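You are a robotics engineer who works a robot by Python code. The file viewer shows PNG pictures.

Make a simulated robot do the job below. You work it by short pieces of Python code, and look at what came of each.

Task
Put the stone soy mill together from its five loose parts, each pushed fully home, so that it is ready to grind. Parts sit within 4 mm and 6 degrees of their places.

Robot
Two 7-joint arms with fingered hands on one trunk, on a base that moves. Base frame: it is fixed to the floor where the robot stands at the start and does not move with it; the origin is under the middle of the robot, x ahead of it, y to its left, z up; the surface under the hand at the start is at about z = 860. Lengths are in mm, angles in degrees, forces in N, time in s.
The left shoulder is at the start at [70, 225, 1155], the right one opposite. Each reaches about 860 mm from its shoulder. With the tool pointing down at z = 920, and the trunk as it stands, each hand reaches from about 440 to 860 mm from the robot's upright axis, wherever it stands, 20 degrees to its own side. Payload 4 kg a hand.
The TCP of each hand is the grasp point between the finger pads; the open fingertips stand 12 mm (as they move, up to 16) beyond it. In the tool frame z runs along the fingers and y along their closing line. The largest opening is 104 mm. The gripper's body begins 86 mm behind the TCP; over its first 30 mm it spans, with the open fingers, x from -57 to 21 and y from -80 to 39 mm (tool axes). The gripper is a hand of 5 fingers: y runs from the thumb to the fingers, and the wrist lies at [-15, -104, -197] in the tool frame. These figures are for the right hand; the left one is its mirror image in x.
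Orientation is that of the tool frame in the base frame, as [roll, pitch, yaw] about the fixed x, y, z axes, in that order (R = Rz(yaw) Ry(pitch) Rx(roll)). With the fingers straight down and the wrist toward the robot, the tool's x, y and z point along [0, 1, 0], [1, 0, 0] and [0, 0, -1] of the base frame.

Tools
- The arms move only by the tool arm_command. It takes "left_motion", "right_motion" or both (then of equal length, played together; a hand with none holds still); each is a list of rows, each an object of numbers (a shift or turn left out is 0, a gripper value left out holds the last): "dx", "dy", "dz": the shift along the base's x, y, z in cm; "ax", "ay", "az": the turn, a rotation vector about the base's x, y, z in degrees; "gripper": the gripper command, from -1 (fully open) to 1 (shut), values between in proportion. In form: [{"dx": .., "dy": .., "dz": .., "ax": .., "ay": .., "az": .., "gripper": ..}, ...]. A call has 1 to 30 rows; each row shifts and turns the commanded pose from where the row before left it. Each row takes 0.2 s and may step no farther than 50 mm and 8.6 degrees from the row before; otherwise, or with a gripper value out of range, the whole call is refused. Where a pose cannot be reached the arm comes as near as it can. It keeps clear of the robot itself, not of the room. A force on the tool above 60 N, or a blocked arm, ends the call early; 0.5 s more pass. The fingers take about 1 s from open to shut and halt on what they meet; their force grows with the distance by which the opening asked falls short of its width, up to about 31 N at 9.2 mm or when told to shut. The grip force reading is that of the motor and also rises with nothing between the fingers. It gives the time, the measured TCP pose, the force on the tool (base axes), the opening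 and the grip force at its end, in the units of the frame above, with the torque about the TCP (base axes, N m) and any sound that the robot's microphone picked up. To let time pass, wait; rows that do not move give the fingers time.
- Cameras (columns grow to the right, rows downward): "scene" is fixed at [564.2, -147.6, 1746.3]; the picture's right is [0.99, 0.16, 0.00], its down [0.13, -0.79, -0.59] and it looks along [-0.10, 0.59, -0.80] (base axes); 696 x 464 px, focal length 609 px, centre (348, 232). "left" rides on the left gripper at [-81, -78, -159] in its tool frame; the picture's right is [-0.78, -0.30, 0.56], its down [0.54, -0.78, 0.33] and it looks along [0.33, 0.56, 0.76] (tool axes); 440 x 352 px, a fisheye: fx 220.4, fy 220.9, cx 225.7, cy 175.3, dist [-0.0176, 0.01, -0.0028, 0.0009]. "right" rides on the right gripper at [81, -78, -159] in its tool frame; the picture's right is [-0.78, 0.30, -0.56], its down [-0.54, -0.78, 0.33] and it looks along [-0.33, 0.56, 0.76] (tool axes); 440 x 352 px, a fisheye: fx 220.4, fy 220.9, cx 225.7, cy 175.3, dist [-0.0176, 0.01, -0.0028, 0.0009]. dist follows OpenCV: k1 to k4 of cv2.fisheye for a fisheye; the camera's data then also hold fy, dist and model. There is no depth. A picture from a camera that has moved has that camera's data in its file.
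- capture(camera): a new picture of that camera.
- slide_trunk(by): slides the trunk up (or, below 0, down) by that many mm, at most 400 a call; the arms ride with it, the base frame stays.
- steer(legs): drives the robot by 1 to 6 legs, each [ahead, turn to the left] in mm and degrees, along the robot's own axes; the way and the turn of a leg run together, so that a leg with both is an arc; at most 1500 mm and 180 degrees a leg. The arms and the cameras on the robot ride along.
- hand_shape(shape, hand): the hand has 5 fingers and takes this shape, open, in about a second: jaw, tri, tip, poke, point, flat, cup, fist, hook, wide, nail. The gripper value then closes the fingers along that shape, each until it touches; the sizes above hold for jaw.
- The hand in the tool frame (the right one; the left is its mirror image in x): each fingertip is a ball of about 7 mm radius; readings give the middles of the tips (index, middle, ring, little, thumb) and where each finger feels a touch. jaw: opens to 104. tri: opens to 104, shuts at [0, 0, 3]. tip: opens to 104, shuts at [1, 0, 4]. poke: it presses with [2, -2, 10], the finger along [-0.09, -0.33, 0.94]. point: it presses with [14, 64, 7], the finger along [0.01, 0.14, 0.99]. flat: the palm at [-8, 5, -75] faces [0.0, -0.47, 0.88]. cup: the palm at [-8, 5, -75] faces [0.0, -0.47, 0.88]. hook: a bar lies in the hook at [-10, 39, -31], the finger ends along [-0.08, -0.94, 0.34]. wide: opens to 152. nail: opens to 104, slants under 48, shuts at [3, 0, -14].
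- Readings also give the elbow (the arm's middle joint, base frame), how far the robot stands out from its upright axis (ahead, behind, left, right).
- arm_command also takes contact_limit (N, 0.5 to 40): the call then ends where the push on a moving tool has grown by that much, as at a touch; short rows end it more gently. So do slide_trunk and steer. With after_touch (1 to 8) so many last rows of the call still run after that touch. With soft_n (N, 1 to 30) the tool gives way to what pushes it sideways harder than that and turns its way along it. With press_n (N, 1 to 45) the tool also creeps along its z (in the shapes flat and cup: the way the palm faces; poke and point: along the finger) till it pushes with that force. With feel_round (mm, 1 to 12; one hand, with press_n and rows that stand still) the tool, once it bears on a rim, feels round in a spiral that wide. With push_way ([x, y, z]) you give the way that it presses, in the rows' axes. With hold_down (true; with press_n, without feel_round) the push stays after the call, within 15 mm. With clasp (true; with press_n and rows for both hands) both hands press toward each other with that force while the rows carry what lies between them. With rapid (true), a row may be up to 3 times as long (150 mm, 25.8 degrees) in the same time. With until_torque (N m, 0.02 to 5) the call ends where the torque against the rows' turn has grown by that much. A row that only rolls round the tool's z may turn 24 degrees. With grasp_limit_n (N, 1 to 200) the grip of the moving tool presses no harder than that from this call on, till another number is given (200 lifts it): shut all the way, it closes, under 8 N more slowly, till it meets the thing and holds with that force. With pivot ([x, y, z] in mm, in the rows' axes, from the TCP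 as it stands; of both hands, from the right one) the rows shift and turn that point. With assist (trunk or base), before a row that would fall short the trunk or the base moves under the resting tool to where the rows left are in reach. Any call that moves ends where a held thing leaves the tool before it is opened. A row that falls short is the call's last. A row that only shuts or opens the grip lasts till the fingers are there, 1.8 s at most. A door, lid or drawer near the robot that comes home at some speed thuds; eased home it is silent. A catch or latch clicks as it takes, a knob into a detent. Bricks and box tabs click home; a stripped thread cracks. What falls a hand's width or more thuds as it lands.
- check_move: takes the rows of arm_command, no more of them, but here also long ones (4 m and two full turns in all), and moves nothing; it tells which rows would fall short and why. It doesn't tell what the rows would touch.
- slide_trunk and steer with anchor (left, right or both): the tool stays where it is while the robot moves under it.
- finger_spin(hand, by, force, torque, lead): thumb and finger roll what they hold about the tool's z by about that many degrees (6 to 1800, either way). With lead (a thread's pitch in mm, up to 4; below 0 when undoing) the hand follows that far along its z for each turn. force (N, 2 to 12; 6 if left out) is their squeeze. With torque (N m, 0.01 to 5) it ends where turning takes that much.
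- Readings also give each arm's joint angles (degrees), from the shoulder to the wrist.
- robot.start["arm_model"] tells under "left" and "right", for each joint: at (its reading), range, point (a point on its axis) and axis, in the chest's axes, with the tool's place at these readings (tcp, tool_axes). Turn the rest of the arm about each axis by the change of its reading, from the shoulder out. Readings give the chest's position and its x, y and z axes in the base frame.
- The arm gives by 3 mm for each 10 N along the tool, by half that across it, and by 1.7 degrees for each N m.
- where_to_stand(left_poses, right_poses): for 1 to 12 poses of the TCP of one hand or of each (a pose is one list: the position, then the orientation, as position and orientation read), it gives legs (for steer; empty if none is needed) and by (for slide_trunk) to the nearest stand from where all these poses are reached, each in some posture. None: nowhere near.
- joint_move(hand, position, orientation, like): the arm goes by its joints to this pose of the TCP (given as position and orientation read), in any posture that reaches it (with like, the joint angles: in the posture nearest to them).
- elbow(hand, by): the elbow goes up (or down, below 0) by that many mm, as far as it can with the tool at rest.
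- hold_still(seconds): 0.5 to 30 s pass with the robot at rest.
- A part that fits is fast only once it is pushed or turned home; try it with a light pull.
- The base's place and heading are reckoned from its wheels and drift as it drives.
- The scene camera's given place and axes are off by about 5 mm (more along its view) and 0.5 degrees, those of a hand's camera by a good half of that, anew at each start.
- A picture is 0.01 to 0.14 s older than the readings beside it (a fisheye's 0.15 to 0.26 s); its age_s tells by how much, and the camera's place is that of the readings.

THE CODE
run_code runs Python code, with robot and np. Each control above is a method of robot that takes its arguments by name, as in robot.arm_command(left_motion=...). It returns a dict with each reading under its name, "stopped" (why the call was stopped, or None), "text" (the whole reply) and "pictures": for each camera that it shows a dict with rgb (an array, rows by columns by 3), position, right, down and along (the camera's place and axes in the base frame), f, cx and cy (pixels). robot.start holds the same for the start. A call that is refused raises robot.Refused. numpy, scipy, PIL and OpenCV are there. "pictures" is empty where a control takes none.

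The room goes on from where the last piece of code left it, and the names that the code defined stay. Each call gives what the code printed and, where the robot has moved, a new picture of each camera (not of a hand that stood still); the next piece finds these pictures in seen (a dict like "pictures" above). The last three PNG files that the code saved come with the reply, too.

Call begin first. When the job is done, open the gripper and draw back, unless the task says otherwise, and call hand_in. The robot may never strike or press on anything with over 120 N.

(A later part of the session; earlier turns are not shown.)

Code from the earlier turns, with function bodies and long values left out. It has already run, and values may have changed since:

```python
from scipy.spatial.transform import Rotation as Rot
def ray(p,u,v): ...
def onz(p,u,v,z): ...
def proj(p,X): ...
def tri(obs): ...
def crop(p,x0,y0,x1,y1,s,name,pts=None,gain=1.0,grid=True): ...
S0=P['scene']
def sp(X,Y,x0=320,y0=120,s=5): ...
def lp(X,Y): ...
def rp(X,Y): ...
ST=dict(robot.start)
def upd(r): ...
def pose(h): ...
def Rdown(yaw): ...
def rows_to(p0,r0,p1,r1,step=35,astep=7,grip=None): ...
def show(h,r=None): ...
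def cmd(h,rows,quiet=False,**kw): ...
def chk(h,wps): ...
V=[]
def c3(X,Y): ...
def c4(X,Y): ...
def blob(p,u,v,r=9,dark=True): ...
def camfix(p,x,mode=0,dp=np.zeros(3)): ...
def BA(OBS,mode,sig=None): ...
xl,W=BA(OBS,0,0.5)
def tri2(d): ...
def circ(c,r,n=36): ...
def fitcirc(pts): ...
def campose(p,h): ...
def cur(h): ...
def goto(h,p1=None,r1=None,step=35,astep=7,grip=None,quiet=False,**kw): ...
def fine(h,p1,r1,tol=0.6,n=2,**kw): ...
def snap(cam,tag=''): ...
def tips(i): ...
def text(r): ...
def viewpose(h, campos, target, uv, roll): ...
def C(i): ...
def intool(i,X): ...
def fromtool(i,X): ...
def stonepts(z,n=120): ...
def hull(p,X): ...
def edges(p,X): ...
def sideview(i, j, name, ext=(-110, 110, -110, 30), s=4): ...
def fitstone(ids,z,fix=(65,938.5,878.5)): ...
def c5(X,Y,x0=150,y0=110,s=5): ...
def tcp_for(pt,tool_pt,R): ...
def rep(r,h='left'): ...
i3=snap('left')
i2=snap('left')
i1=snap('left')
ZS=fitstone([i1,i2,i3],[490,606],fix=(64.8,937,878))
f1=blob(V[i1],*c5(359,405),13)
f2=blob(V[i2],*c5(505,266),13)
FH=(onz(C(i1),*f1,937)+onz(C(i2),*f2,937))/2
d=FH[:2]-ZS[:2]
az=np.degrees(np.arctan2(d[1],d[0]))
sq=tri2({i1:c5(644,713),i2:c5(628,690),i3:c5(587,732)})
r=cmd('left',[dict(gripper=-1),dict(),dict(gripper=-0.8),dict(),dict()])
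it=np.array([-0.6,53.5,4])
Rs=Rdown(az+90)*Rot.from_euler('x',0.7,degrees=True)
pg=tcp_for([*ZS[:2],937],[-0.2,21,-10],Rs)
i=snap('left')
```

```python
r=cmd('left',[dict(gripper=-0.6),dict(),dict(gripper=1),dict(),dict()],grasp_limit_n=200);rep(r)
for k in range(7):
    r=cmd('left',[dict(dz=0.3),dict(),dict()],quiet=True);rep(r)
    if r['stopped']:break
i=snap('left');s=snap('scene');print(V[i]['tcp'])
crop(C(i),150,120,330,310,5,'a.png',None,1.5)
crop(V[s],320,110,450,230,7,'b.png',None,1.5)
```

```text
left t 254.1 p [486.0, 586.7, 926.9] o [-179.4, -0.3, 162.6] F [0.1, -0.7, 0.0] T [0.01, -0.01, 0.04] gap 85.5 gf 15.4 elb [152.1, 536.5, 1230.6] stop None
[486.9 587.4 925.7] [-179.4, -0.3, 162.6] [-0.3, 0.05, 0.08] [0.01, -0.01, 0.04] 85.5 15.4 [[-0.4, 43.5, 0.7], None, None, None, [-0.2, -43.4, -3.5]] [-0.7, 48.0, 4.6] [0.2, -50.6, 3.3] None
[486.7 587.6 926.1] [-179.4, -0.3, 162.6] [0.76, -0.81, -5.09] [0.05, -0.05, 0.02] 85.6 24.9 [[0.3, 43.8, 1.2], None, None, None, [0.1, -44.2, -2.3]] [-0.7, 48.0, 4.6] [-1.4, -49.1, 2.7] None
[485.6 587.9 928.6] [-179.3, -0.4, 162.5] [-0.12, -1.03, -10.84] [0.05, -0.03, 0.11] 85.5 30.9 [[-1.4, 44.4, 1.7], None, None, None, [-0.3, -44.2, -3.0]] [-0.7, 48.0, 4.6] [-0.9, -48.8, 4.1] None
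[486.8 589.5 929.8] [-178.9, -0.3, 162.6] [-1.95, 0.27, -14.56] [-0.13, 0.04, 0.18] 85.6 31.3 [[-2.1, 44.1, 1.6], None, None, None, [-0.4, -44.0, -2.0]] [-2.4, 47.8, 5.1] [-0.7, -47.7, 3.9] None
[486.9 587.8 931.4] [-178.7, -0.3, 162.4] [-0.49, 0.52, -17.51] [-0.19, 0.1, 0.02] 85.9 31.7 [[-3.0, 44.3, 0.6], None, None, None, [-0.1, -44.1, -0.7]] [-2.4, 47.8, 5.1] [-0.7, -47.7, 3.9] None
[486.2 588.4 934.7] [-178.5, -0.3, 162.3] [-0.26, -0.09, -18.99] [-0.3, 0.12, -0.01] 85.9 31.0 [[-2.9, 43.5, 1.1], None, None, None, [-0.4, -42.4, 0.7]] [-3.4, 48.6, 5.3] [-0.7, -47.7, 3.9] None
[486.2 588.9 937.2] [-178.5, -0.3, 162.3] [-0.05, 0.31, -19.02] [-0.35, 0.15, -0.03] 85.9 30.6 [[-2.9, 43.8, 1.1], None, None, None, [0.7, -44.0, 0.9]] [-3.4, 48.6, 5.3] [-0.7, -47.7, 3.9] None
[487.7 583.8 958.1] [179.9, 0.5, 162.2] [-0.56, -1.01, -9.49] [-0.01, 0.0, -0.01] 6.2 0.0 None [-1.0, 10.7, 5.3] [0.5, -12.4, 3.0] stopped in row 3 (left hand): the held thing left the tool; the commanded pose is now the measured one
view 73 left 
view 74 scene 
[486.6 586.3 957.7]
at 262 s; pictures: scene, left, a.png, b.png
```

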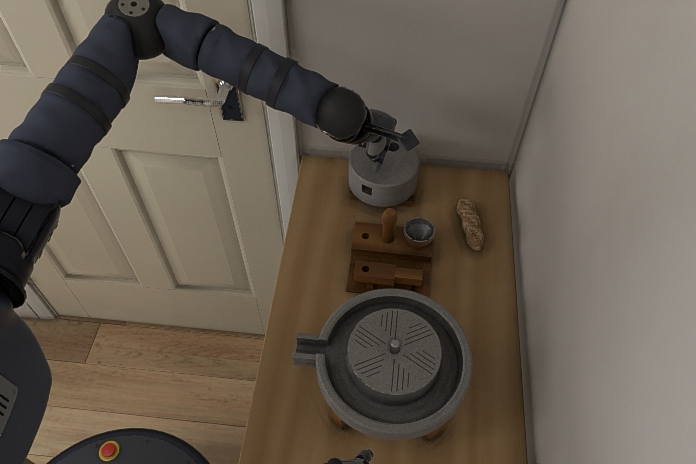

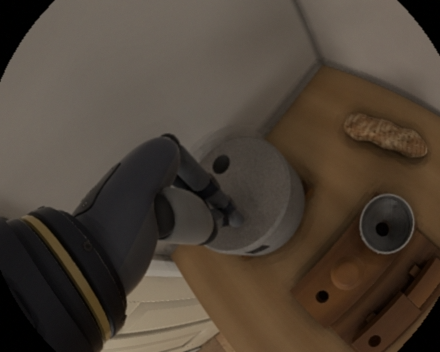

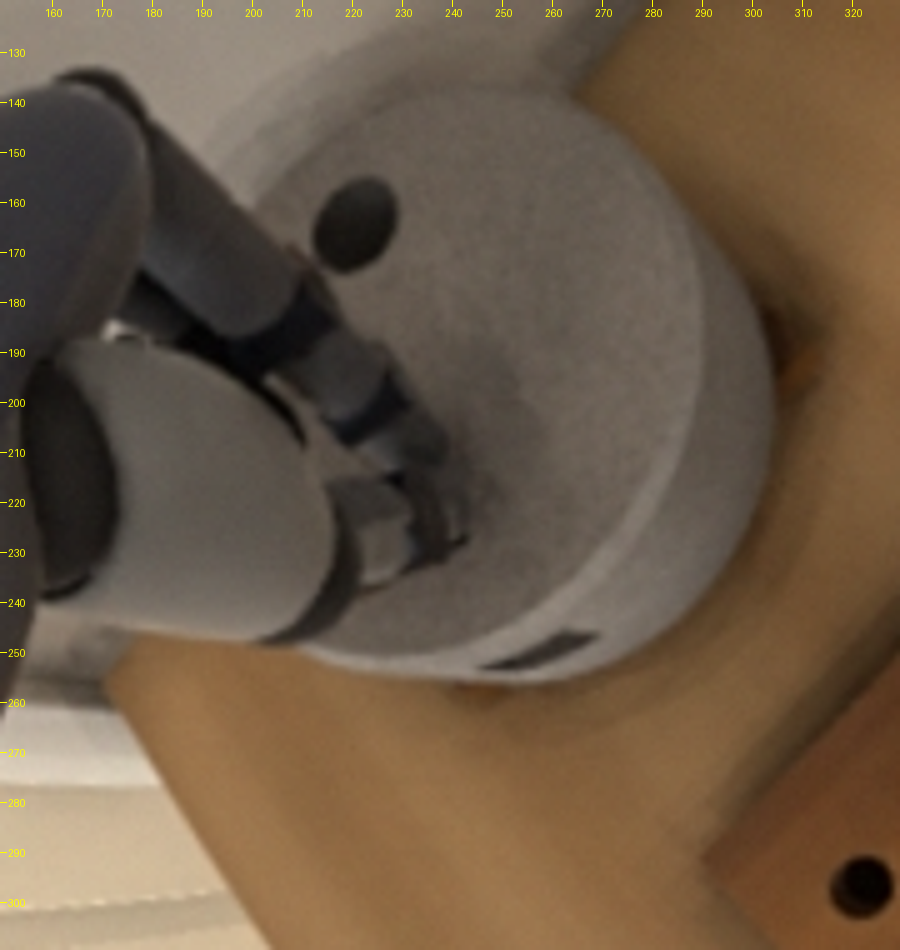

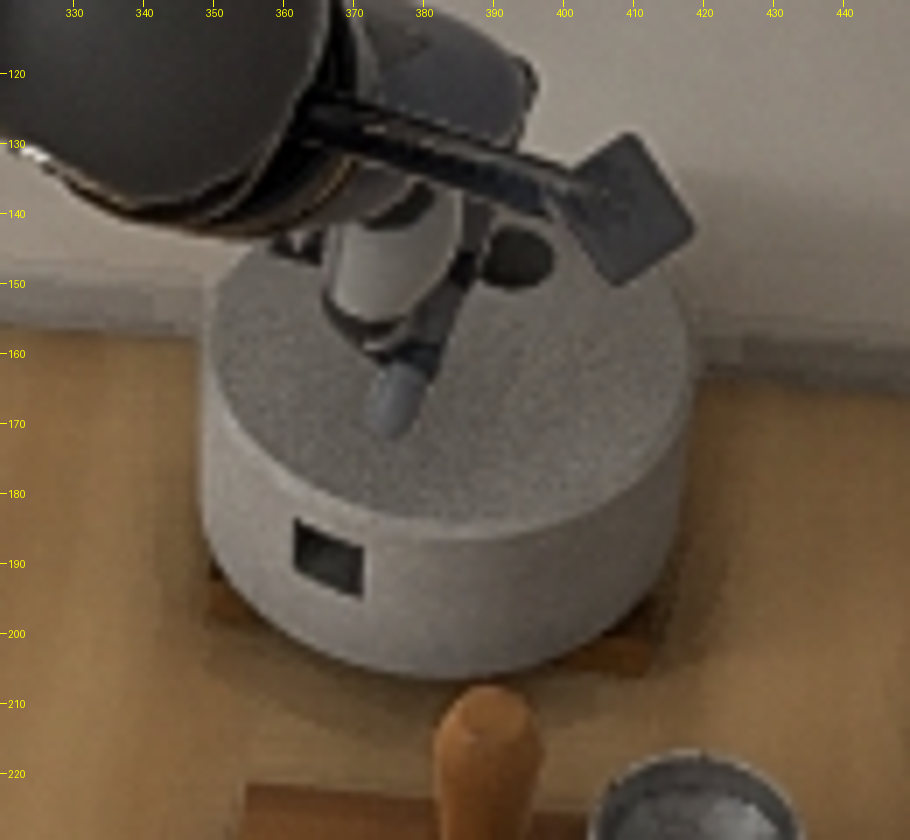

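```python
r=cmd('left',[dict(dz=1.5)]*2)
goto('left',[480,570,1000],Rdown(160),step=15,grip=-0.8)
i2=snap('left')
goto('left',[500,560,1010],Rdown(125),step=15)
i1=snap('left')
goto('left',[440,500,1030],Rdown(80),step=20)
i3=snap('left')
ZS=fitstone([i1,i2,i3],[495,617],fix=(64.8,937,878))
crop(C(i3),100,100,340,340,4,'a.png',stonepts(ZS,40),1.5)
goto('left',[500,330,1080],Rdown(70))
goto('left',[505,215,1060],Rdown(50),step=25)
r=upd(robot.hand_shape(shape='flat',hand='left'));r=upd(robot.hold_still(seconds=1));print('flat',r['left_fingertips'])
a=snap('right');b=snap('left');sideview(a,b,'b.png',ext=(-90,140,-130,30))
r=upd(robot.hand_shape(shape='cup',hand='left'));r=upd(robot.hold_still(seconds=1));print('cup',r['left_fingertips'])
a=snap('right');b=snap('left');sideview(a,b,'c.png',ext=(-90,140,-130,30))
print('door handle',tri([(S0,155,100),(C(3),110+0*0,0)])[0] if 0 else tri([(S0,226,84),(C(3),83,174)]))
```

```text
left t 262.5 p [486.6, 583.8, 988.1] o [180.0, 0.5, 162.2] F [0.1, -0.3, 0.2] T [-0.02, 0.0, 0.02] gap 0.1 gf 30.6 elb [132.8, 539.4, 1233.5] stop None
left t 263.5 p [480.1, 572.9, 999.8] o [179.9, 0.0, 160.1] F [-0.5, -0.7, 0.8] T [0.03, 0.0, 0.02] gap 95.7 gf 0.1 elb [124.7, 542.6, 1235.7] stop None
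   cam-derived [ 480.1  572.5 1000. ] [179.8  -0.  160.1]
view 75 left 
left t 265.6 p [498.6, 558.9, 1011.8] o [-179.6, -0.4, 124.9] F [0.4, 0.2, 0.4] T [0.0, 0.01, 0.01] gap 95.5 gf 0.1 elb [100.1, 554.3, 1189.5] stop None
   cam-derived [ 500.   561.4 1010.1] [-179.6   -0.3  124.9]
view 76 left 
left t 267.9 p [439.1, 498.1, 1031.9] o [-179.6, -0.1, 79.6] F [-0.3, 0.2, 0.2] T [0.0, 0.01, -0.02] gap 95.5 gf 0.0 elb [68.9, 544.5, 1077.8] stop None
   cam-derived [ 440.4  499.1 1032.4] [-179.7   -0.1   79.7]
view 77 left 
[495.7 619.9] 0.497944090905861 [66, 71, 57]
left t 270.1 p [499.8, 328.0, 1080.5] o [-180.0, -0.1, 70.0] F [-0.6, 0.2, -0.5] T [-0.01, -0.04, -0.03] gap 95.5 gf 0.0 elb [133.1, 525.7, 1278.2] stop None
   cam-derived [ 499.9  328.1 1080. ] [-179.9   -0.1   69.9]
left t 271.6 p [505.4, 214.6, 1057.0] o [179.8, -0.1, 50.1] F [0.6, 0.1, -1.2] T [0.01, 0.02, -0.03] gap 95.5 gf 0.1 elb [200.2, 488.4, 1314.9] stop None
   cam-derived [ 506.2  214.8 1058.8] [179.9  -0.1  50.1]
flat [[-11.6, 93.2, -21.0], [10.6, 106.2, -19.3], [33.0, 97.0, -23.9], [54.4, 73.9, -34.9], [-39.3, 57.2, -46.1]]
view 78 right 
view 79 left 
cup [[-19.2, 97.3, -26.0], [9.7, 109.3, -22.3], [38.6, 100.9, -25.7], [64.0, 74.3, -37.5], [-54.3, 40.8, -35.2]]
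view 80 right 
view 81 left 
door handle (array([ 221.8,  646.4, 1052. ]), [4.8, 4.8])
at 277 s; pictures: scene, left, a.png, b.png, c.png
```

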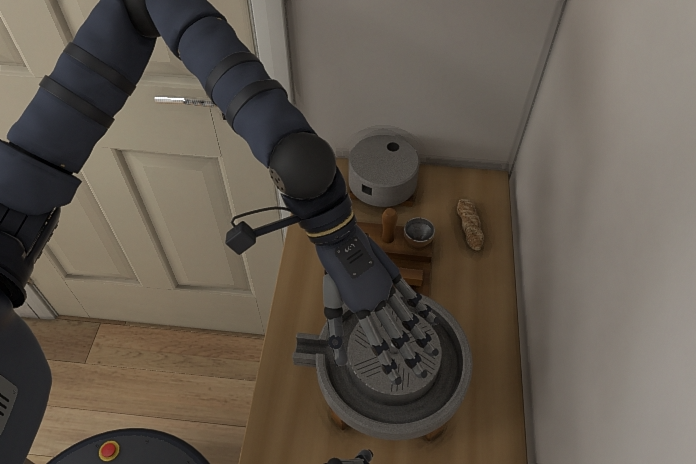

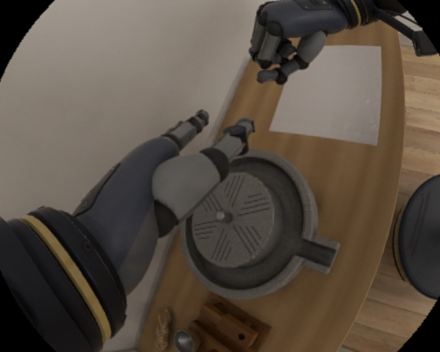

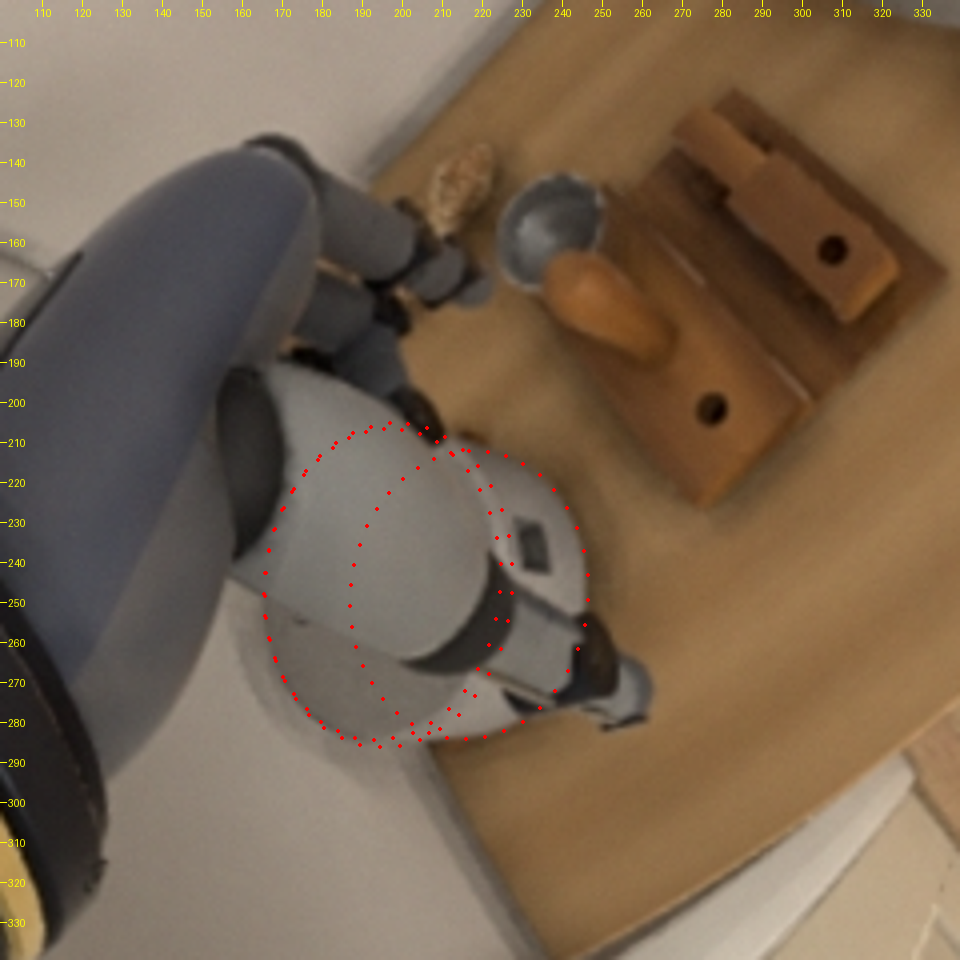

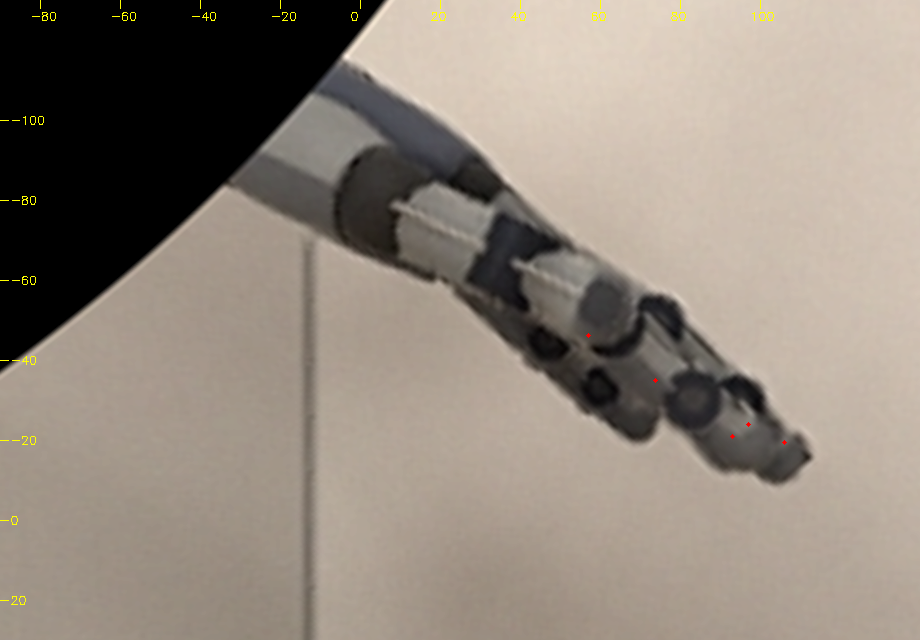

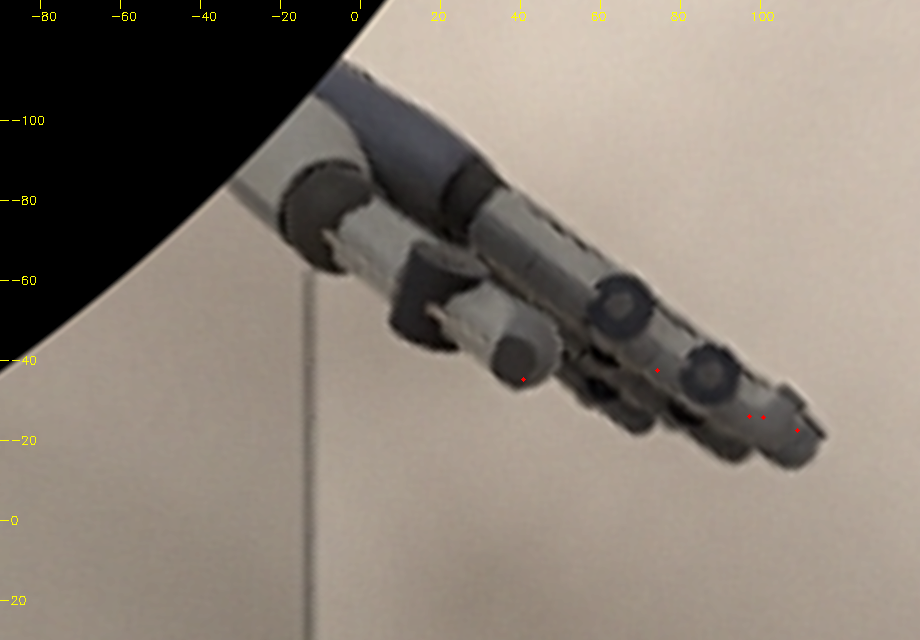

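```python
AM=robot.start['arm_model']
def FK(h,q):
    m=AM[h];R=np.eye(3);t=np.zeros(3);pts=[];axs=[]
    for k in range(7):
        p=R@np.array(m['point'][k])+t;a=R@np.array(m['axis'][k]);a/=np.linalg.norm(a)
        pts.append(p);axs.append(a)
        Rk=Rot.from_rotvec(a*np.radians(q[k]-m['at'][k])).as_matrix()
        R=Rk@R;t=Rk@(t-p)+p
    return R@np.array(m['tcp'])+t,R@np.array(m['tool_axes']).T,np.array(pts),np.array(axs)
p,R,pts,_=FK('left',ST['left_joint angles']);print(p+ST['chest position'],ST['left_position'],Rot.from_matrix(R).as_euler('xyz',degrees=True),pts[3]+ST['chest position'],ST['left_elbow'])
def IK(h,p,R,q0,base=(0,0,0,1155),w=0.02,it=60):
    B=Rot.from_euler('z',base[2],degrees=True).as_matrix();o=np.array([base[0],base[1],base[3]])
    pc=B.T@(np.array(p)-o);Rc=B.T@R.as_matrix();q=np.array(q0,float);rg=np.array(AM[h]['range'])
    for k in range(it):
        x,Rx,P,A=FK(h,q);e=np.concatenate([pc-x,200*Rot.from_matrix(Rc@Rx.T).as_rotvec()])
        if np.linalg.norm(e)<0.2:break
        J=np.vstack([np.cross(A,x-P).T,200*A.T]);n=np.linalg.norm(e)
        if n>60:e*=60/n
        dq=np.degrees(J.T@np.linalg.solve(J@J.T+100*np.eye(6),e));q=np.clip(q+dq,rg[:,0]+2,rg[:,1]-2)
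    x,Rx,P,A=FK(h,q)
    return q,np.linalg.norm(np.concatenate([pc-x,200*Rot.from_matrix(Rc@Rx.T).as_rotvec()])),(B@P.T).T+o
nT=np.array([0,-0.47,0.88]);nT/=np.linalg.norm(nT);fT=np.array([0,nT[2],-nT[1]])
def clasp_pose(h,c,phi,beta=25,gap=0):
    # c: stone point at contact height; phi: azimuth of the left hand's side
    s=1 if h=='left' else -1
    a=np.array([np.cos(np.radians(phi)),np.sin(np.radians(phi)),0]);u=np.array([a[1],-a[0],0])
    n=-s*a;b=np.radians(beta);f=np.array([0,0,-np.cos(b)])+u*np.sin(b)
    R=Rot.from_matrix(np.stack([np.cross(f,n),f,n],1)@np.stack([[1,0,0],fT,nT],1).T)
    ct=np.array([s*12.3,0,0])+76*fT-58.5*nT
    return np.array(c)+s*a*(65+gap)-R.apply(ct),R
for h in('left','right'):
    p,R=clasp_pose(h,[*ZS[:2],909],180);s=1 if h=='left' else -1
    tp=np.array([[-11.6,93.2,-21.0],[10.6,106.2,-19.3],[33.0,97.0,-23.9],[54.4,73.9,-34.9],[-39.3,57.2,-46.1],[15,-104,-197],[-81,-78,-159]])*[s,1,1]
    print(h,p,R.as_euler('xyz',degrees=True));print(p+R.apply(tp))
rng=np.random.default_rng(0)
def sols(h,p,R,base,n=25):
    rg=np.array(AM[h]['range']);out=[]
    for k in range(n):
        q,e,P=IK(h,p,R,rng.uniform(rg[:,0],rg[:,1])*0.8,base)
        if e<1: out.append((np.min(np.minimum(q-rg[:,0],rg[:,1]-q)),q,P[3]))
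    return sorted(out,key=lambda a:-a[0])
for base in [(50,130,35,1155),(50,130,35,1280),(50,200,25,1200)]:
  for nm,c,phi in (('pick',[*ZS[:2],909],178),('place',[563,227,1007],100)):
    for h in('left','right'):
        o=sols(h,*clasp_pose(h,c,phi),base,14)
        print(base,nm,h,len(o),[(round(a[0]),np.round(a[1]).tolist(),np.round(a[2]).tolist()) for a in o[:2]])
```

```text
[ 505.1  215.1 1056.2] [505.5, 214.6, 1056.8] [-180.    -0.    50.1] [ 199.3  487.9 1311.6] [200.2, 488.4, 1314.9]
left [489.2 599.  983.1] [-118.1   25.   -90. ]
[[ 426.8  640.   922.4]
 [ 422.2  625.1  901.9]
 [ 422.4  600.5  901.8]
 [ 423.6  570.3  915.9]
 [ 421.6  646.7  973.6]
 [ 364.5  507.4 1144. ]
 [ 385.7  611.6 1147.6]]
right [502.2 599.  983.1] [-118.1  -25.    90. ]
[[ 564.7  640.   922.4]
 [ 569.3  625.1  901.9]
 [ 569.   600.5  901.8]
 [ 567.8  570.3  915.9]
 [ 569.8  646.7  973.6]
 [ 627.   507.4 1144. ]
 [ 605.7  611.6 1147.6]]
(50, 130, 35, 1155) pick left 8 [(37, [94.0, 38.0, -97.0, 107.0, -123.0, 77.0, 31.0], [91.0, 664.0, 1171.0]), (21, [68.0, 35.0, -64.0, 107.0, -137.0, 94.0, 17.0], [95.0, 647.0, 1056.0])]
(50, 130, 35, 1155) pick right 0 []
(50, 130, 35, 1155) place left 9 [(32, [95.0, 9.0, -80.0, 96.0, -94.0, 67.0, -32.0], [229.0, 567.0, 1185.0]), (25, [77.0, 2.0, -60.0, 96.0, 70.0, -86.0, 144.0], [246.0, 537.0, 1090.0])]
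(50, 130, 35, 1155) place right 7 [(7, [93.0, 77.0, -72.0, 137.0, -96.0, 76.0, -8.0], [493.0, -222.0, 1165.0]), (7, [45.0, 55.0, -14.0, 137.0, -105.0, 105.0, -14.0], [513.0, -149.0, 1034.0])]
(50, 130, 35, 1280) pick left 9 [(29, [88.0, 34.0, -111.0, 102.0, -135.0, 64.0, 42.0], [111.0, 656.0, 1261.0]), (10, [106.0, 24.0, -137.0, 102.0, -128.0, 48.0, 58.0], [155.0, 625.0, 1348.0])]
(50, 130, 35, 1280) pick right 0 []
(50, 130, 35, 1280) place left 4 [(32, [76.0, 9.0, -81.0, 97.0, -111.0, 64.0, -33.0], [222.0, 565.0, 1205.0]), (11, [39.0, -12.0, -40.0, 97.0, -147.0, 100.0, -61.0], [202.0, 409.0, 1043.0])]
(50, 130, 35, 1280) place right 6 [(4, [-39.0, 113.0, 23.0, 140.0, -125.0, 42.0, 12.0], [491.0, -202.0, 1375.0]), (4, [13.0, 50.0, -8.0, 140.0, 53.0, -92.0, 155.0], [436.0, -181.0, 1076.0])]
(50, 200, 25, 1200) pick left 10 [(24, [93.0, 44.0, -105.0, 120.0, -129.0, 81.0, 50.0], [154.0, 734.0, 1209.0]), (20, [68.0, 44.0, -75.0, 120.0, -139.0, 95.0, 36.0], [139.0, 727.0, 1110.0])]
(50, 200, 25, 1200) pick right 8 [(10, [88.0, -13.0, -105.0, 24.0, -42.0, 75.0, -130.0], [457.0, 243.0, 1183.0]), (10, [81.0, -13.0, -72.0, 24.0, -78.0, 81.0, -126.0], [454.0, 242.0, 1155.0])]
(50, 200, 25, 1200) place left 5 [(35, [103.0, 12.0, -96.0, 104.0, -98.0, 54.0, -12.0], [287.0, 611.0, 1273.0]), (35, [91.0, 12.0, -83.0, 104.0, -106.0, 67.0, -15.0], [295.0, 614.0, 1206.0])]
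(50, 200, 25, 1200) place right 7 [(7, [-19.0, 120.0, 18.0, 137.0, 89.0, -36.0, 164.0], [394.0, -200.0, 1354.0]), (7, [68.0, 76.0, -56.0, 137.0, 80.0, -71.0, 160.0], [427.0, -221.0, 1174.0])]
at 277 s; pictures: none, as the robot has not moved
```

```python
Z={h:FK(h,np.zeros(7)) for h in('left','right')}
for h in Z: print(h,Z[h][0],np.round(Z[h][1],2).tolist(),Z[h][2].tolist().__len__(),np.round(Z[h][2]).tolist(),np.round(Z[h][3],2).tolist())
```

```text
left [  34.5  209.9 -860.2] [[-0.0, 0.8, -0.6], [1.0, 0.0, 0.0], [0.0, -0.6, -0.8]] 7 [[70.0, 155.0, 0.0], [70.0, 225.0, 0.0], [70.0, 225.0, -99.0], [90.0, 225.0, -330.0], [70.0, 225.0, -429.0], [70.0, 225.0, -640.0], [70.0, 225.0, -695.0]] [[0.0, -1.0, -0.0], [1.0, -0.0, 0.0], [-0.0, -0.0, 1.0], [-0.0, -1.0, -0.0], [-0.0, -0.0, 1.0], [0.0, -1.0, -0.0], [-0.0, -0.0, 1.0]]
right [  34.7 -210.1 -860.5] [[-0.0, 0.8, -0.6], [1.0, 0.0, 0.0], [0.0, -0.6, -0.8]] 7 [[70.0, -155.0, 0.0], [70.0, -225.0, -0.0], [70.0, -225.0, -99.0], [90.0, -225.0, -330.0], [70.0, -225.0, -429.0], [70.0, -225.0, -640.0], [70.0, -225.0, -695.0]] [[0.0, -1.0, -0.0], [-1.0, 0.0, -0.0], [0.0, 0.0, -1.0], [0.0, -1.0, -0.0], [0.0, 0.0, -1.0], [0.0, -1.0, -0.0], [0.0, 0.0, -1.0]]
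at 277 s; pictures: none, as the robot has not moved
```

```python
import itertools,time,warnings
warnings.filterwarnings('ignore')
U0=np.array([20,0,-330.]);F0=np.array([-20,0,-310.])
q4s=np.arange(0,150,0.1);D4=np.linalg.norm(U0+Rot.from_euler('y',-q4s[:,None],degrees=True).apply(F0),axis=1);k0=np.argmax(D4)
SW=np.arange(0,360,5.)
def AIK(h,p,R,base):
    s=1 if h=='left' else -1
    B=Rot.from_euler('z',base[2],degrees=True);o=np.array([base[0],base[1],base[3]])
    Wp=B.inv().apply(np.array(p)+R.apply([s*15,-103.6,-197])-o);Rc=B.inv()*R
    S=np.array([70,s*225,0.]);d=Wp-S;L=np.linalg.norm(d)
    if L>D4[k0]-1 or L<D4[-1]:return None
    q4=np.interp(-L,-D4[k0:],q4s[k0:]);R4=Rot.from_euler('y',-q4,degrees=True);w=U0+R4.apply(F0)
    Ra=Rot.align_vectors([d/L,[0,0,-1]],[w/L,U0/330],weights=[1e6,1])[0]
    Rsh=Rot.from_rotvec(np.radians(SW)[:,None]*d/L)*Ra
    e=Rsh.as_euler('YXZ',degrees=True);e2=np.stack([e[:,0]+180,180-e[:,1],e[:,2]+180],1)
    w3=((Rsh*R4).inv()*Rc*Rot.from_matrix(Z[h][1]).inv()).as_euler('ZYZ',degrees=True);w32=np.stack([w3[:,0]+180,-w3[:,1],w3[:,2]+180],1)
    Q=[]
    for a in(e,e2):
        for b in(w3,w32):
            q=np.stack([-a[:,0],s*a[:,1],s*a[:,2],q4+0*SW,s*b[:,0],-b[:,1],s*b[:,2]],1);Q.append((q+180)%360-180)
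    Q=np.array(Q);rg=np.array(AM[h]['range']);M=np.minimum(Q-rg[:,0],rg[:,1]-Q).min(2)
    E=B.apply(S+Rsh.apply(U0))+o
    return Q,M,E
Q,M,E=AIK('left',*pose('left'),(0,0,0,1155));k=np.argmin(np.linalg.norm(E-ST['left_elbow'],axis=1));print(Q[:,k],ST['left_joint angles'],E[k])
def best(h,p,R,base,ymax=555):
    o=AIK(h,p,R,base)
    if o is None:return -99,None,None
    Q,M,E=o;M=M.copy();M[:,E[:,1]>ymax]=-50;M[:,(E[:,0]>290)&(E[:,2]<1000)]=-50
    k=np.unravel_index(np.argmax(M),M.shape);return M[k],Q[k],E[k[1]]
res=[];t0=time.time()
for bx,by,hd,tz,beta in itertools.product((0,60),(50,120,190,260),(20,35,50,65),(1100,1200,1320,1420),(25,40)):
    base=(bx,by,hd,tz)
    m=min(best(h,*clasp_pose(h,[*ZS[:2],zc],178,beta),base)[0] for h in('left','right') for zc in (909,1040))
    if m>0:
        mp={ph:round(min(best(h,*clasp_pose(h,[563,227,zc],ph,beta),base)[0] for h in('left','right') for zc in (1007,1040))) for ph in (90,120,150)}
        res.append((round(m),base,beta,mp))
res.sort(key=lambda a:-min(a[0],max(a[3].values())))
for a in res[:15]:print(a)
res.sort(key=lambda a:-a[0])
print()
for a in res[:10]:print(a)
print(time.time()-t0)
```

```text
[[ 145.3   54.1 -141.4  113.6  113.5  -40.3    4. ]
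 [ 145.3   54.1 -141.4  113.6  -66.5   40.3 -176. ]
 [ -34.7  125.9   38.6  113.6  113.5  -40.3    4. ]
 [ -34.7  125.9   38.6  113.6  -66.5   40.3 -176. ]] [-35.6, 125.0, 39.4, 114.0, 112.3, -40.7, 4.6] [ 198.8  485.1 1313.3]
(14, (0, 190, 35, 1320), 40, {90: -2, 120: 14, 150: -4})
(16, (60, 190, 35, 1420), 40, {90: 1, 120: 12, 150: 3})
(16, (60, 120, 35, 1320), 40, {90: -6, 120: 4, 150: 11})
(19, (60, 120, 50, 1100), 25, {90: -1, 120: 11, 150: 4})
(10, (0, 190, 35, 1200), 40, {90: -4, 120: 12, 150: -4})
(11, (60, 260, 35, 1420), 25, {90: 3, 120: 10, 150: -4})
(25, (0, 120, 50, 1100), 40, {90: -4, 120: 9, 150: -7})
(38, (60, 50, 50, 1100), 40, {90: -6, 120: 1, 150: 9})
(23, (60, 50, 50, 1320), 40, {90: -99, 120: -1, 150: 9})
(11, (60, 190, 50, 1420), 40, {90: -4, 120: 9, 150: -7})
(9, (60, 260, 20, 1320), 40, {90: -5, 120: 11, 150: 1})
(18, (60, 260, 35, 1420), 40, {90: 0, 120: 9, 150: -8})
(21, (0, 120, 50, 1320), 40, {90: -99, 120: 8, 150: -8})
(8, (0, 190, 35, 1100), 40, {90: 0, 120: 15, 150: -3})
(14, (0, 260, 35, 1420), 40, {90: 8, 120: 5, 150: -15})

(38, (60, 50, 50, 1100), 40, {90: -6, 120: 1, 150: 9})
(29, (60, 50, 50, 1200), 40, {90: -99, 120: -4, 150: 8})
(25, (0, 120, 50, 1100), 40, {90: -4, 120: 9, 150: -7})
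(23, (60, 50, 50, 1320), 40, {90: -99, 120: -1, 150: 9})
(22, (0, 120, 50, 1200), 40, {90: -99, 120: 5, 150: -8})
(21, (0, 120, 50, 1320), 40, {90: -99, 120: 8, 150: -8})
(21, (60, 50, 65, 1200), 25, {90: -99, 120: 2, 150: -3})
(21, (60, 50, 65, 1200), 40, {90: -99, 120: -99, 150: -6})
(20, (0, 120, 50, 1200), 25, {90: 2, 120: 6, 150: -4})
(20, (60, 120, 50, 1100), 40, {90: -99, 120: -1, 150: -1})
3.587653160095215
at 277 s; pictures: none, as the robot has not moved
```

```python
def rng_(h,p,R,base,mm=8):
    o=AIK(h,p,R,base)
    if o is None:return 'unreach'
    Q,M,E=o;s=[]
    for b in range(4):
        ok=M[b]>mm
        if ok.any():
            k=np.argmax(M[b]);s.append(f'b{b} m{M[b,k]:.0f} q{np.round(Q[b,k]).astype(int).tolist()} E{np.round(E[k]).astype(int).tolist()} n{ok.sum()} ymax{E[ok,1].max():.0f} z{E[ok,2].min():.0f}-{E[ok,2].max():.0f}')
    return '\n      '.join(s)
beta=40
for nm,base,c,phi in [('pick',(55,65,50,1180),[*ZS[:2],909],178),('up',(55,65,50,1180),[495,610,1045],178),('in',(55,65,50,1180),[470,480,1045],160),('place',(55,65,22,1180),[563,227,1007],125),('place',(55,65,22,1280),[563,227,1007],125),('place',(-10,-12,22,1250),[563,227,1007],125)]:
    for h in('left','right'):
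        print(nm,base,h,'\n     ',rng_(h,*clasp_pose(h,c,phi,beta),base))
print(ST['left_joint angles'],ST['right_joint angles'])
```

```text
pick (55, 65, 50, 1180) left 
      b0 m27 q[101, 13, -117, 91, 50, -63, -145] E[89, 547, 1231] n19 ymax560 z931-1303
      b1 m31 q[97, 15, -113, 91, -133, 66, 32] E[84, 553, 1214] n15 ymax560 z1069-1303
pick (55, 65, 50, 1180) right 
      b0 m45 q[81, 22, -85, 53, 119, -55, 60] E[551, 144, 1131] n29 ymax239 z1019-1194
      b1 m45 q[83, 22, -90, 53, -55, 53, -121] E[553, 145, 1142] n32 ymax232 z1019-1229
up (55, 65, 50, 1180) left 
      b0 m21 q[123, 11, -122, 93, 73, -58, -151] E[73, 506, 1352] n19 ymax558 z1001-1400
      b1 m40 q[107, 17, -100, 93, -120, 75, 21] E[66, 550, 1269] n20 ymax560 z1090-1400
up (55, 65, 50, 1180) right 
      b0 m47 q[91, 24, -79, 57, 116, -66, 71] E[560, 136, 1189] n27 ymax246 z1079-1269
      b1 m47 q[96, 24, -90, 57, -54, 62, -112] E[560, 133, 1212] n31 ymax246 z1079-1307
in (55, 65, 50, 1180) left 
      b0 m25 q[129, 14, -118, 114, 68, -55, -147] E[44, 502, 1377] n14 ymax565 z1236-1453
      b1 m30 q[96, 21, -84, 114, -127, 85, 15] E[54, 567, 1214] n22 ymax567 z1068-1453
in (55, 65, 50, 1180) right 
      b0 m35 q[112, 52, -107, 109, 104, -41, 115] E[594, -29, 1256] n21 ymax108 z983-1336
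      b1 m35 q[112, 52, -107, 109, -76, 41, -65] E[594, -29, 1256] n21 ymax108 z983-1336
      b2 m14 q[-52, 133, 52, 109, 119, -29, 106] E[573, -23, 1317] n4 ymax-13 z1298-1354
      b3 m14 q[-52, 133, 52, 109, -61, 29, -74] E[573, -23, 1317] n4 ymax-13 z1298-1354
place (55, 65, 22, 1180) left 
      b0 m17 q[107, 26, -101, 127, 53, -71, -155] E[259, 529, 1265] n14 ymax537 z1194-1444
      b1 m17 q[69, 22, -65, 127, -141, 98, 0] E[270, 509, 1077] n22 ymax537 z1016-1444
place (55, 65, 22, 1180) right 
      b0 m18 q[122, 52, -123, 126, 78, -32, 151] E[474, -276, 1288] n21 ymax-116 z936-1331
      b1 m18 q[122, 52, -123, 126, -102, 32, -29] E[474, -276, 1288] n21 ymax-116 z936-1331
      b2 m14 q[-52, 131, 50, 126, 78, -27, 153] E[468, -268, 1310] n4 ymax-248 z1288-1351
      b3 m14 q[-52, 131, 50, 126, -102, 27, -27] E[468, -268, 1310] n4 ymax-248 z1288-1351
place (55, 65, 22, 1280) left 
      b0 m18 q[92, 25, -107, 126, 34, -72, -151] E[274, 528, 1284] n23 ymax535 z970-1443
      b1 m18 q[96, 24, -112, 126, -146, 69, 33] E[279, 522, 1307] n16 ymax535 z1125-1443
place (55, 65, 22, 1280) right 
      b0 m20 q[86, 55, -100, 124, 56, -39, 151] E[490, -283, 1261] n23 ymax-44 z972-1307
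      b1 m20 q[106, 51, -124, 124, -130, 28, -14] E[497, -262, 1329] n26 ymax-44 z972-1371
place (-10, -12, 22, 1250) left 
      b0 m25 q[40, 16, -39, 114, 22, -90, 144] E[146, 377, 1016] n20 ymax473 z970-1406
      b1 m29 q[104, 31, -115, 114, -135, 52, 19] E[177, 473, 1313] n20 ymax488 z1029-1406
place (-10, -12, 22, 1250) right 
      b0 m39 q[70, 40, -72, 105, 65, -54, 132] E[446, -281, 1164] n29 ymax-56 z986-1379
      b1 m39 q[95, 40, -104, 105, -108, 35, -37] E[458, -279, 1267] n28 ymax-74 z986-1379
[-35.6, 125.0, 39.4, 114.0, 112.3, -40.7, 4.6] [69.3, 37.5, -83.9, 118.7, -13.2, -40.6, 78.5]
at 277 s; pictures: none, as the robot has not moved
```

```python
upd(robot.hand_shape(shape='fist',hand='left'))
goto('left',[470,290,1180],Rdown(50))
goto('right',[500,-60,1090],None,step=25)
goto('right',[480,-220,1190],None)
PRE={h:clasp_pose(h,[540,0,1130],100,40,gap=150) for h in('left','right')}
for h in PRE:
    print(h,PRE[h][0],PRE[h][1].as_euler('xyz',degrees=True),'\n     ',rng_(h,*PRE[h],(0,0,0,1155)))
PRE2={h:clasp_pose(h,[560,-30,1110],115,40,gap=35) for h in('left','right')}
Bq=Rot.from_euler('z',50,degrees=True)
for h in PRE2:
    s=1 if h=='left' else -1;p,R=PRE2[h]
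    print(h,p,'\n     ',rng_(h,p,R,(0,0,0,1155)))
    print(Bq.apply(p+R.apply(np.array([[10.6,106.2,-19.3],[-39.3,57.2,-46.1],[15,-104,-197],[-81,-78,-159]])*[s,1,1]))+[55,65,0])
```

```text
left t 280.6 p [468.4, 290.2, 1179.5] o [179.7, -0.1, 50.1] F [0.2, -0.3, 0.7] T [-0.02, 0.0, -0.03] gap 95.9 gf 0.0 elb [138.2, 516.9, 1298.6] stop None
   cam-derived [ 470.1  290.  1178.4] [179.8  -0.   50.1]
right t 282.3 p [501.0, -63.2, 1086.6] o [128.3, 6.9, 129.6] F [1.0, -0.3, 0.8] T [0.01, -0.04, 0.0] gap 0.0 gf 0.1 elb [240.4, -503.3, 1119.5] stop None
   cam-derived [ 501.   -62.7 1087.6] [128.4   6.9 129.6]
right t 284.1 p [478.7, -218.8, 1191.1] o [128.3, 6.9, 129.6] F [-0.8, 0.1, -0.3] T [-0.02, -0.01, -0.01] gap 0.0 gf 0.0 elb [77.9, -554.3, 1160.1] stop None
   cam-derived [ 478.6 -218.2 1192.3] [128.3   7.  129.6]
left [ 474.   147.3 1196.1] [-118.1   40.  -170. ] 
      b0 m14 q[76, 51, -32, 130, 78, -99, 158] E[284, 475, 1120] n12 ymax518 z1103-1313
      b1 m14 q[76, 51, -32, 130, -102, 99, -22] E[284, 475, 1120] n12 ymax518 z1103-1313
      b2 m14 q[-11, 126, 37, 130, 103, -44, 157] E[126, 485, 1351] n9 ymax517 z1253-1402
      b3 m14 q[-50, 114, 83, 130, -89, 67, -19] E[189, 517, 1253] n9 ymax517 z1253-1402
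right [ 528.3 -161.  1196.1] [-118.1  -40.    10. ] 
      b0 m34 q[126, 64, -103, 110, 111, -57, 118] E[204, -513, 1248] n16 ymax-429 z1063-1325
      b1 m34 q[126, 64, -103, 110, -69, 57, -62] E[204, -513, 1248] n16 ymax-429 z1063-1325
      b2 m28 q[-38, 119, 57, 110, 119, -50, 113] E[186, -505, 1287] n8 ymax-455 z1248-1378
      b3 m28 q[-38, 119, 57, 110, -61, 50, -67] E[186, -505, 1287] n9 ymax-440 z1248-1393
left [ 506.7   -9.1 1176.1] 
      b0 m19 q[150, 20, -121, 120, 88, -53, -153] E[238, 320, 1424] n14 ymax360 z1239-1457
      b1 m24 q[114, 27, -84, 120, -109, 88, 20] E[345, 359, 1281] n16 ymax360 z1197-1457
[[ 334.9  509.4 1104.5]
 [ 334.9  511.8 1179.4]
 [ 233.5  354.  1307.9]
 [ 279.8  444.9 1338.3]]
right [ 541.8  -84.3 1176.1] 
      b0 m42 q[118, 52, -100, 102, 119, -53, 103] E[264, -473, 1256] n19 ymax-362 z1046-1347
      b1 m42 q[118, 52, -100, 102, -61, 53, -77] E[264, -473, 1256] n19 ymax-362 z1046-1347
      b2 m16 q[-50, 130, 64, 102, 129, -47, 97] E[251, -465, 1293] n5 ymax-440 z1275-1347
      b3 m16 q[-50, 130, 64, 102, -51, 47, -83] E[251, -465, 1293] n5 ymax-440 z1275-1347
[[ 544.6  453.2 1104.5]
 [ 545.7  455.3 1179.4]
 [ 554.7  267.9 1307.9]
 [ 560.   369.8 1338.3]]
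at 284 s; pictures: scene, right, left
```

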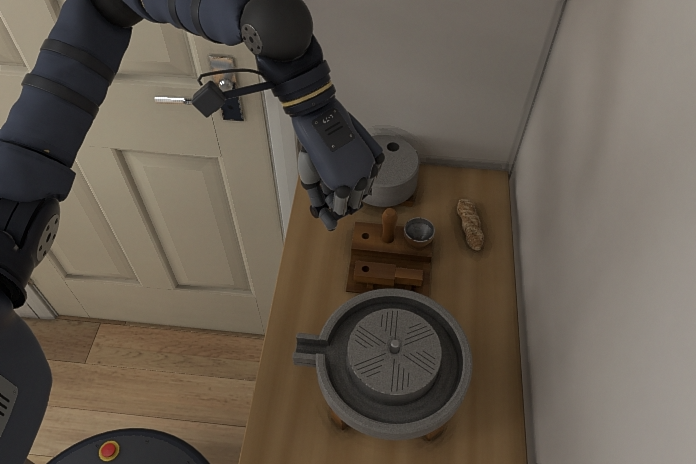

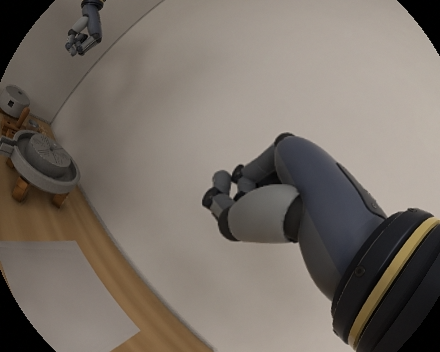

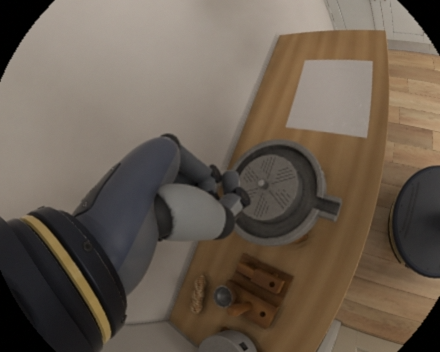

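```python
def sweep(h,q0,q1):
    s=1 if h=='left' else -1;P=[]
    for t in np.linspace(0,1,30):
        p,R,pts,_=FK(h,np.array(q0)*(1-t)+np.array(q1)*t);P.append(np.vstack([p,p+R@[-81*s,-78,-159],pts[3],pts[5]])+ST['chest position'])
    P=np.array(P);print(h,'min',P.min(0).round().tolist(),'max',P.max(0).round().tolist())
PL=clasp_pose('left',[570,20,1130],100,40,gap=150);PRr=PRE['right']
mL,qL,_=best('left',*PL,(0,0,0,1155));Q,M,E=AIK('left',*PL,(0,0,0,1155));k=np.argmax(M[1]-0.05*abs(E[:,2]-1230));qL=Q[1,k];print(qL,E[k])
qR=[126,64,-103,110,-69,57,-62]
sweep('left',ST['left_joint angles'],qL);sweep('right',ST['right_joint angles'],qR)
r=upd(robot.joint_move(hand='right',position=PRr[0].tolist(),orientation=PRr[1].as_euler('xyz',degrees=True).tolist(),like=qR));show('right');print(r['right_joint angles'])
```

```text
[120.   66.4 -88.6 124.2 -90.   68.9 -26.1] [ 200.   519.4 1230.7]
left min [[468.0, 136.0, 1179.0], [356.0, 265.0, 1239.0], [64.0, 518.0, 1156.0], [335.0, 268.0, 1298.0]] max [[560.0, 462.0, 1393.0], [472.0, 428.0, 1361.0], [200.0, 555.0, 1298.0], [398.0, 457.0, 1376.0]]
right min [[477.0, -225.0, 1192.0], [290.0, -318.0, 1178.0], [78.0, -555.0, 1162.0], [315.0, -367.0, 1234.0]] max [[530.0, -119.0, 1326.0], [518.0, -264.0, 1356.0], [204.0, -513.0, 1250.0], [423.0, -307.0, 1327.0]]
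right t 288.2 p [529.0, -160.8, 1195.4] o [-118.2, -39.9, 10.0] F [0.1, -0.5, -0.4] T [0.0, 0.01, 0.01] gap 0.0 gf 0.0 elb [207.1, -514.1, 1241.1] stop None
[122.8, 64.3, -98.7, 110.1, -70.6, 58.7, -61.5]
at 288 s; pictures: scene, right
```

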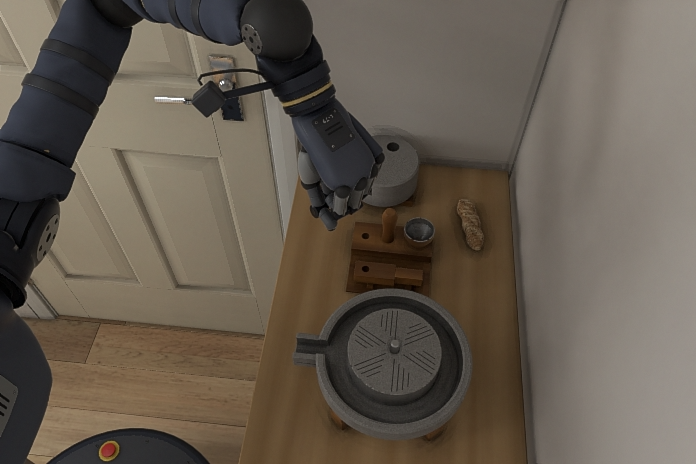

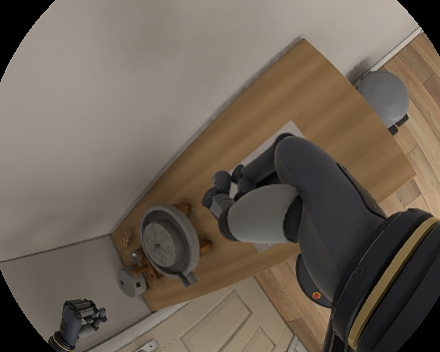

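```python
r=upd(robot.joint_move(hand='left',position=PL[0].tolist(),orientation=PL[1].as_euler('xyz',degrees=True).tolist(),like=qL.tolist()));show('left');print(r['left_joint angles'])
upd(robot.hand_shape(shape='flat',hand='left'));upd(robot.hand_shape(shape='flat',hand='right'))
def both(TL,TR,step=30,astep=6,quiet=False,**kw):
    pl,Rl=cur('left');pr,Rr=cur('right')
    n=max(len(rows_to(pl,Rl,*TL,step,astep)),len(rows_to(pr,Rr,*TR,step,astep)))
    def mk(p0,r0,p1,r1):
        d=(np.array(p1)-p0)/n/10;rv=(r1*r0.inv()).as_rotvec(degrees=True)/n
        return [dict(dx=float(d[0]),dy=float(d[1]),dz=float(d[2]),ax=float(rv[0]),ay=float(rv[1]),az=float(rv[2])) for _ in range(n)]
    r=upd(robot.arm_command(left_motion=mk(pl,Rl,*TL),right_motion=mk(pr,Rr,*TR),**kw))
    if not quiet:
        show('left');show('right');print(r['left_joint angles'],r['right_joint angles'],r['chest position'])
    return r
PRE2={h:clasp_pose(h,[560,-30,1110],112,40,gap=40) for h in('left','right')}
r=both(PRE2['left'],PRE2['right'])
print(r['left_fingertips'],r['right_fingertips'],r['stands out'])
```

```text
left t 293.5 p [503.8, 166.7, 1197.6] o [-118.2, 40.0, -169.9] F [0.4, 0.0, 0.1] T [-0.02, -0.02, -0.01] gap 95.9 gf 0.0 elb [204.7, 518.7, 1227.2] stop None
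[117.4, 66.3, -85.2, 124.2, -90.4, 70.4, -26.1]
left t 297.6 p [502.1, -3.1, 1178.2] o [-117.9, 39.8, -157.9] F [0.1, 0.3, -0.3] T [0.01, -0.03, 0.01] gap 95.9 gf 0.1 elb [328.2, 375.6, 1300.9] stop None
right t 297.6 p [540.3, -89.2, 1175.9] o [-118.4, -40.2, 22.2] F [0.9, -1.2, 0.7] T [0.03, 0.03, 0.02] gap 0.0 gf 0.0 elb [262.2, -478.5, 1247.0] stop None
[119.6, 30.4, -89.2, 122.0, -105.3, 81.0, 18.4] [115.5, 53.6, -95.8, 104.2, -66.3, 54.8, -71.0] [1.3, -0.4, 1156.1]
[[-12.1, 96.0, -23.8], [11.2, 105.8, -20.4], [31.4, 98.0, -24.8], [55.3, 75.9, -35.9], [-41.6, 55.9, -47.5]] [[12.3, 96.0, -25.4], [-11.0, 105.8, -20.4], [-33.0, 97.5, -24.5], [-54.7, 76.1, -36.2], [40.5, 56.3, -47.5]] [630.0, 270.0, 435.0, 549.0]
at 298 s; pictures: scene, right, left
```

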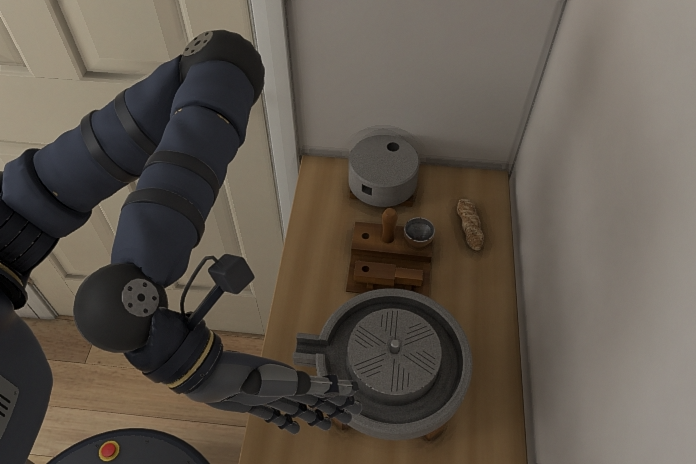

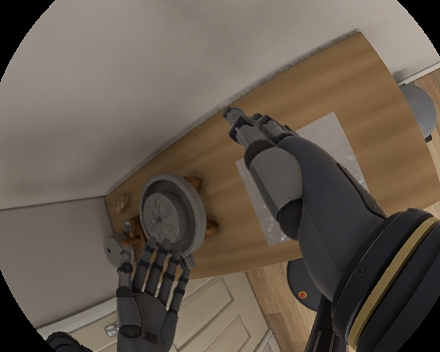

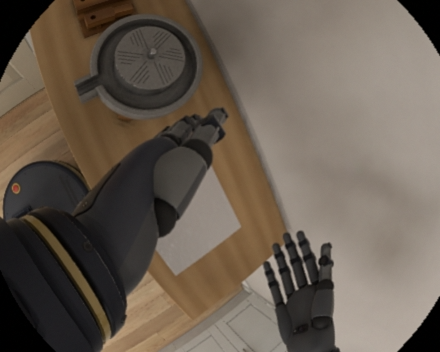

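```python
r=upd(robot.steer(legs=[[0,25]]));print(r['robot x, y, heading'],r['stopped']);show('left');show('right')
k1=snap('left');k2=snap('right')
r=upd(robot.steer(legs=[[0,25]]));print(r['robot x, y, heading'],r['stopped']);show('left');show('right')
r=upd(robot.steer(legs=[[80,0]],contact_limit=10));print(r['robot x, y, heading'],r['stopped'],r['chest position']);show('left');show('right')
k3=snap('left');k4=snap('right')
PIN=np.array([*W['bed'][:2],995.3])
pts=np.vstack([circ(W['bed'],66,60),circ(PIN,6,10),stonepts(ZS,40),circ(W['funnel']+[0,2,0],26.5,20)])
crop(C(k3),0,0,440,352,2,'a.png',pts,1.3);crop(C(k4),0,0,440,352,2,'b.png',pts,1.3)
```

```text
[-0.4, -1.2, 25.6] None
left t 299.6 p [453.4, 214.1, 1177.8] o [-117.9, 39.8, -132.3] F [-0.5, 0.4, -0.4] T [0.0, 0.01, -0.03] gap 95.9 gf 0.2 elb [134.9, 477.6, 1302.9] stop None
right t 299.6 p [525.4, 154.5, 1176.4] o [-118.3, -40.2, 47.7] F [0.0, 0.0, 0.2] T [0.02, -0.01, 0.0] gap 0.0 gf 0.0 elb [445.0, -318.2, 1245.1] stop None
view 82 left 
view 83 right 
[-2.5, -2.7, 49.6] None
left t 302.7 p [326.4, 380.7, 1177.2] o [-117.9, 39.8, -108.1] F [-0.8, -0.1, -0.4] T [0.01, 0.02, 0.0] gap 95.9 gf 0.1 elb [-73.6, 491.5, 1303.4] stop None
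right t 302.7 p [416.7, 355.0, 1175.8] o [-118.3, -40.2, 71.9] F [-0.2, -0.7, 0.4] T [0.03, 0.01, 0.01] gap 0.0 gf 0.1 elb [534.9, -109.5, 1244.0] stop None
[47.1, 59.7, 49.6] None [48.4, 58.4, 1155.8]
left t 304.7 p [376.2, 439.5, 1177.5] o [-117.9, 39.7, -108.1] F [-0.5, 0.6, -0.1] T [0.0, 0.0, 0.01] gap 95.9 gf 0.1 elb [-26.2, 548.7, 1302.4] stop None
right t 304.7 p [465.6, 413.9, 1176.4] o [-118.1, -40.1, 71.7] F [0.3, 0.7, 0.2] T [0.02, 0.0, 0.01] gap 0.0 gf 0.0 elb [583.6, -50.2, 1245.8] stop None
view 84 left 
view 85 right
at 306 s; pictures: scene, right, left, a.png, b.png
```

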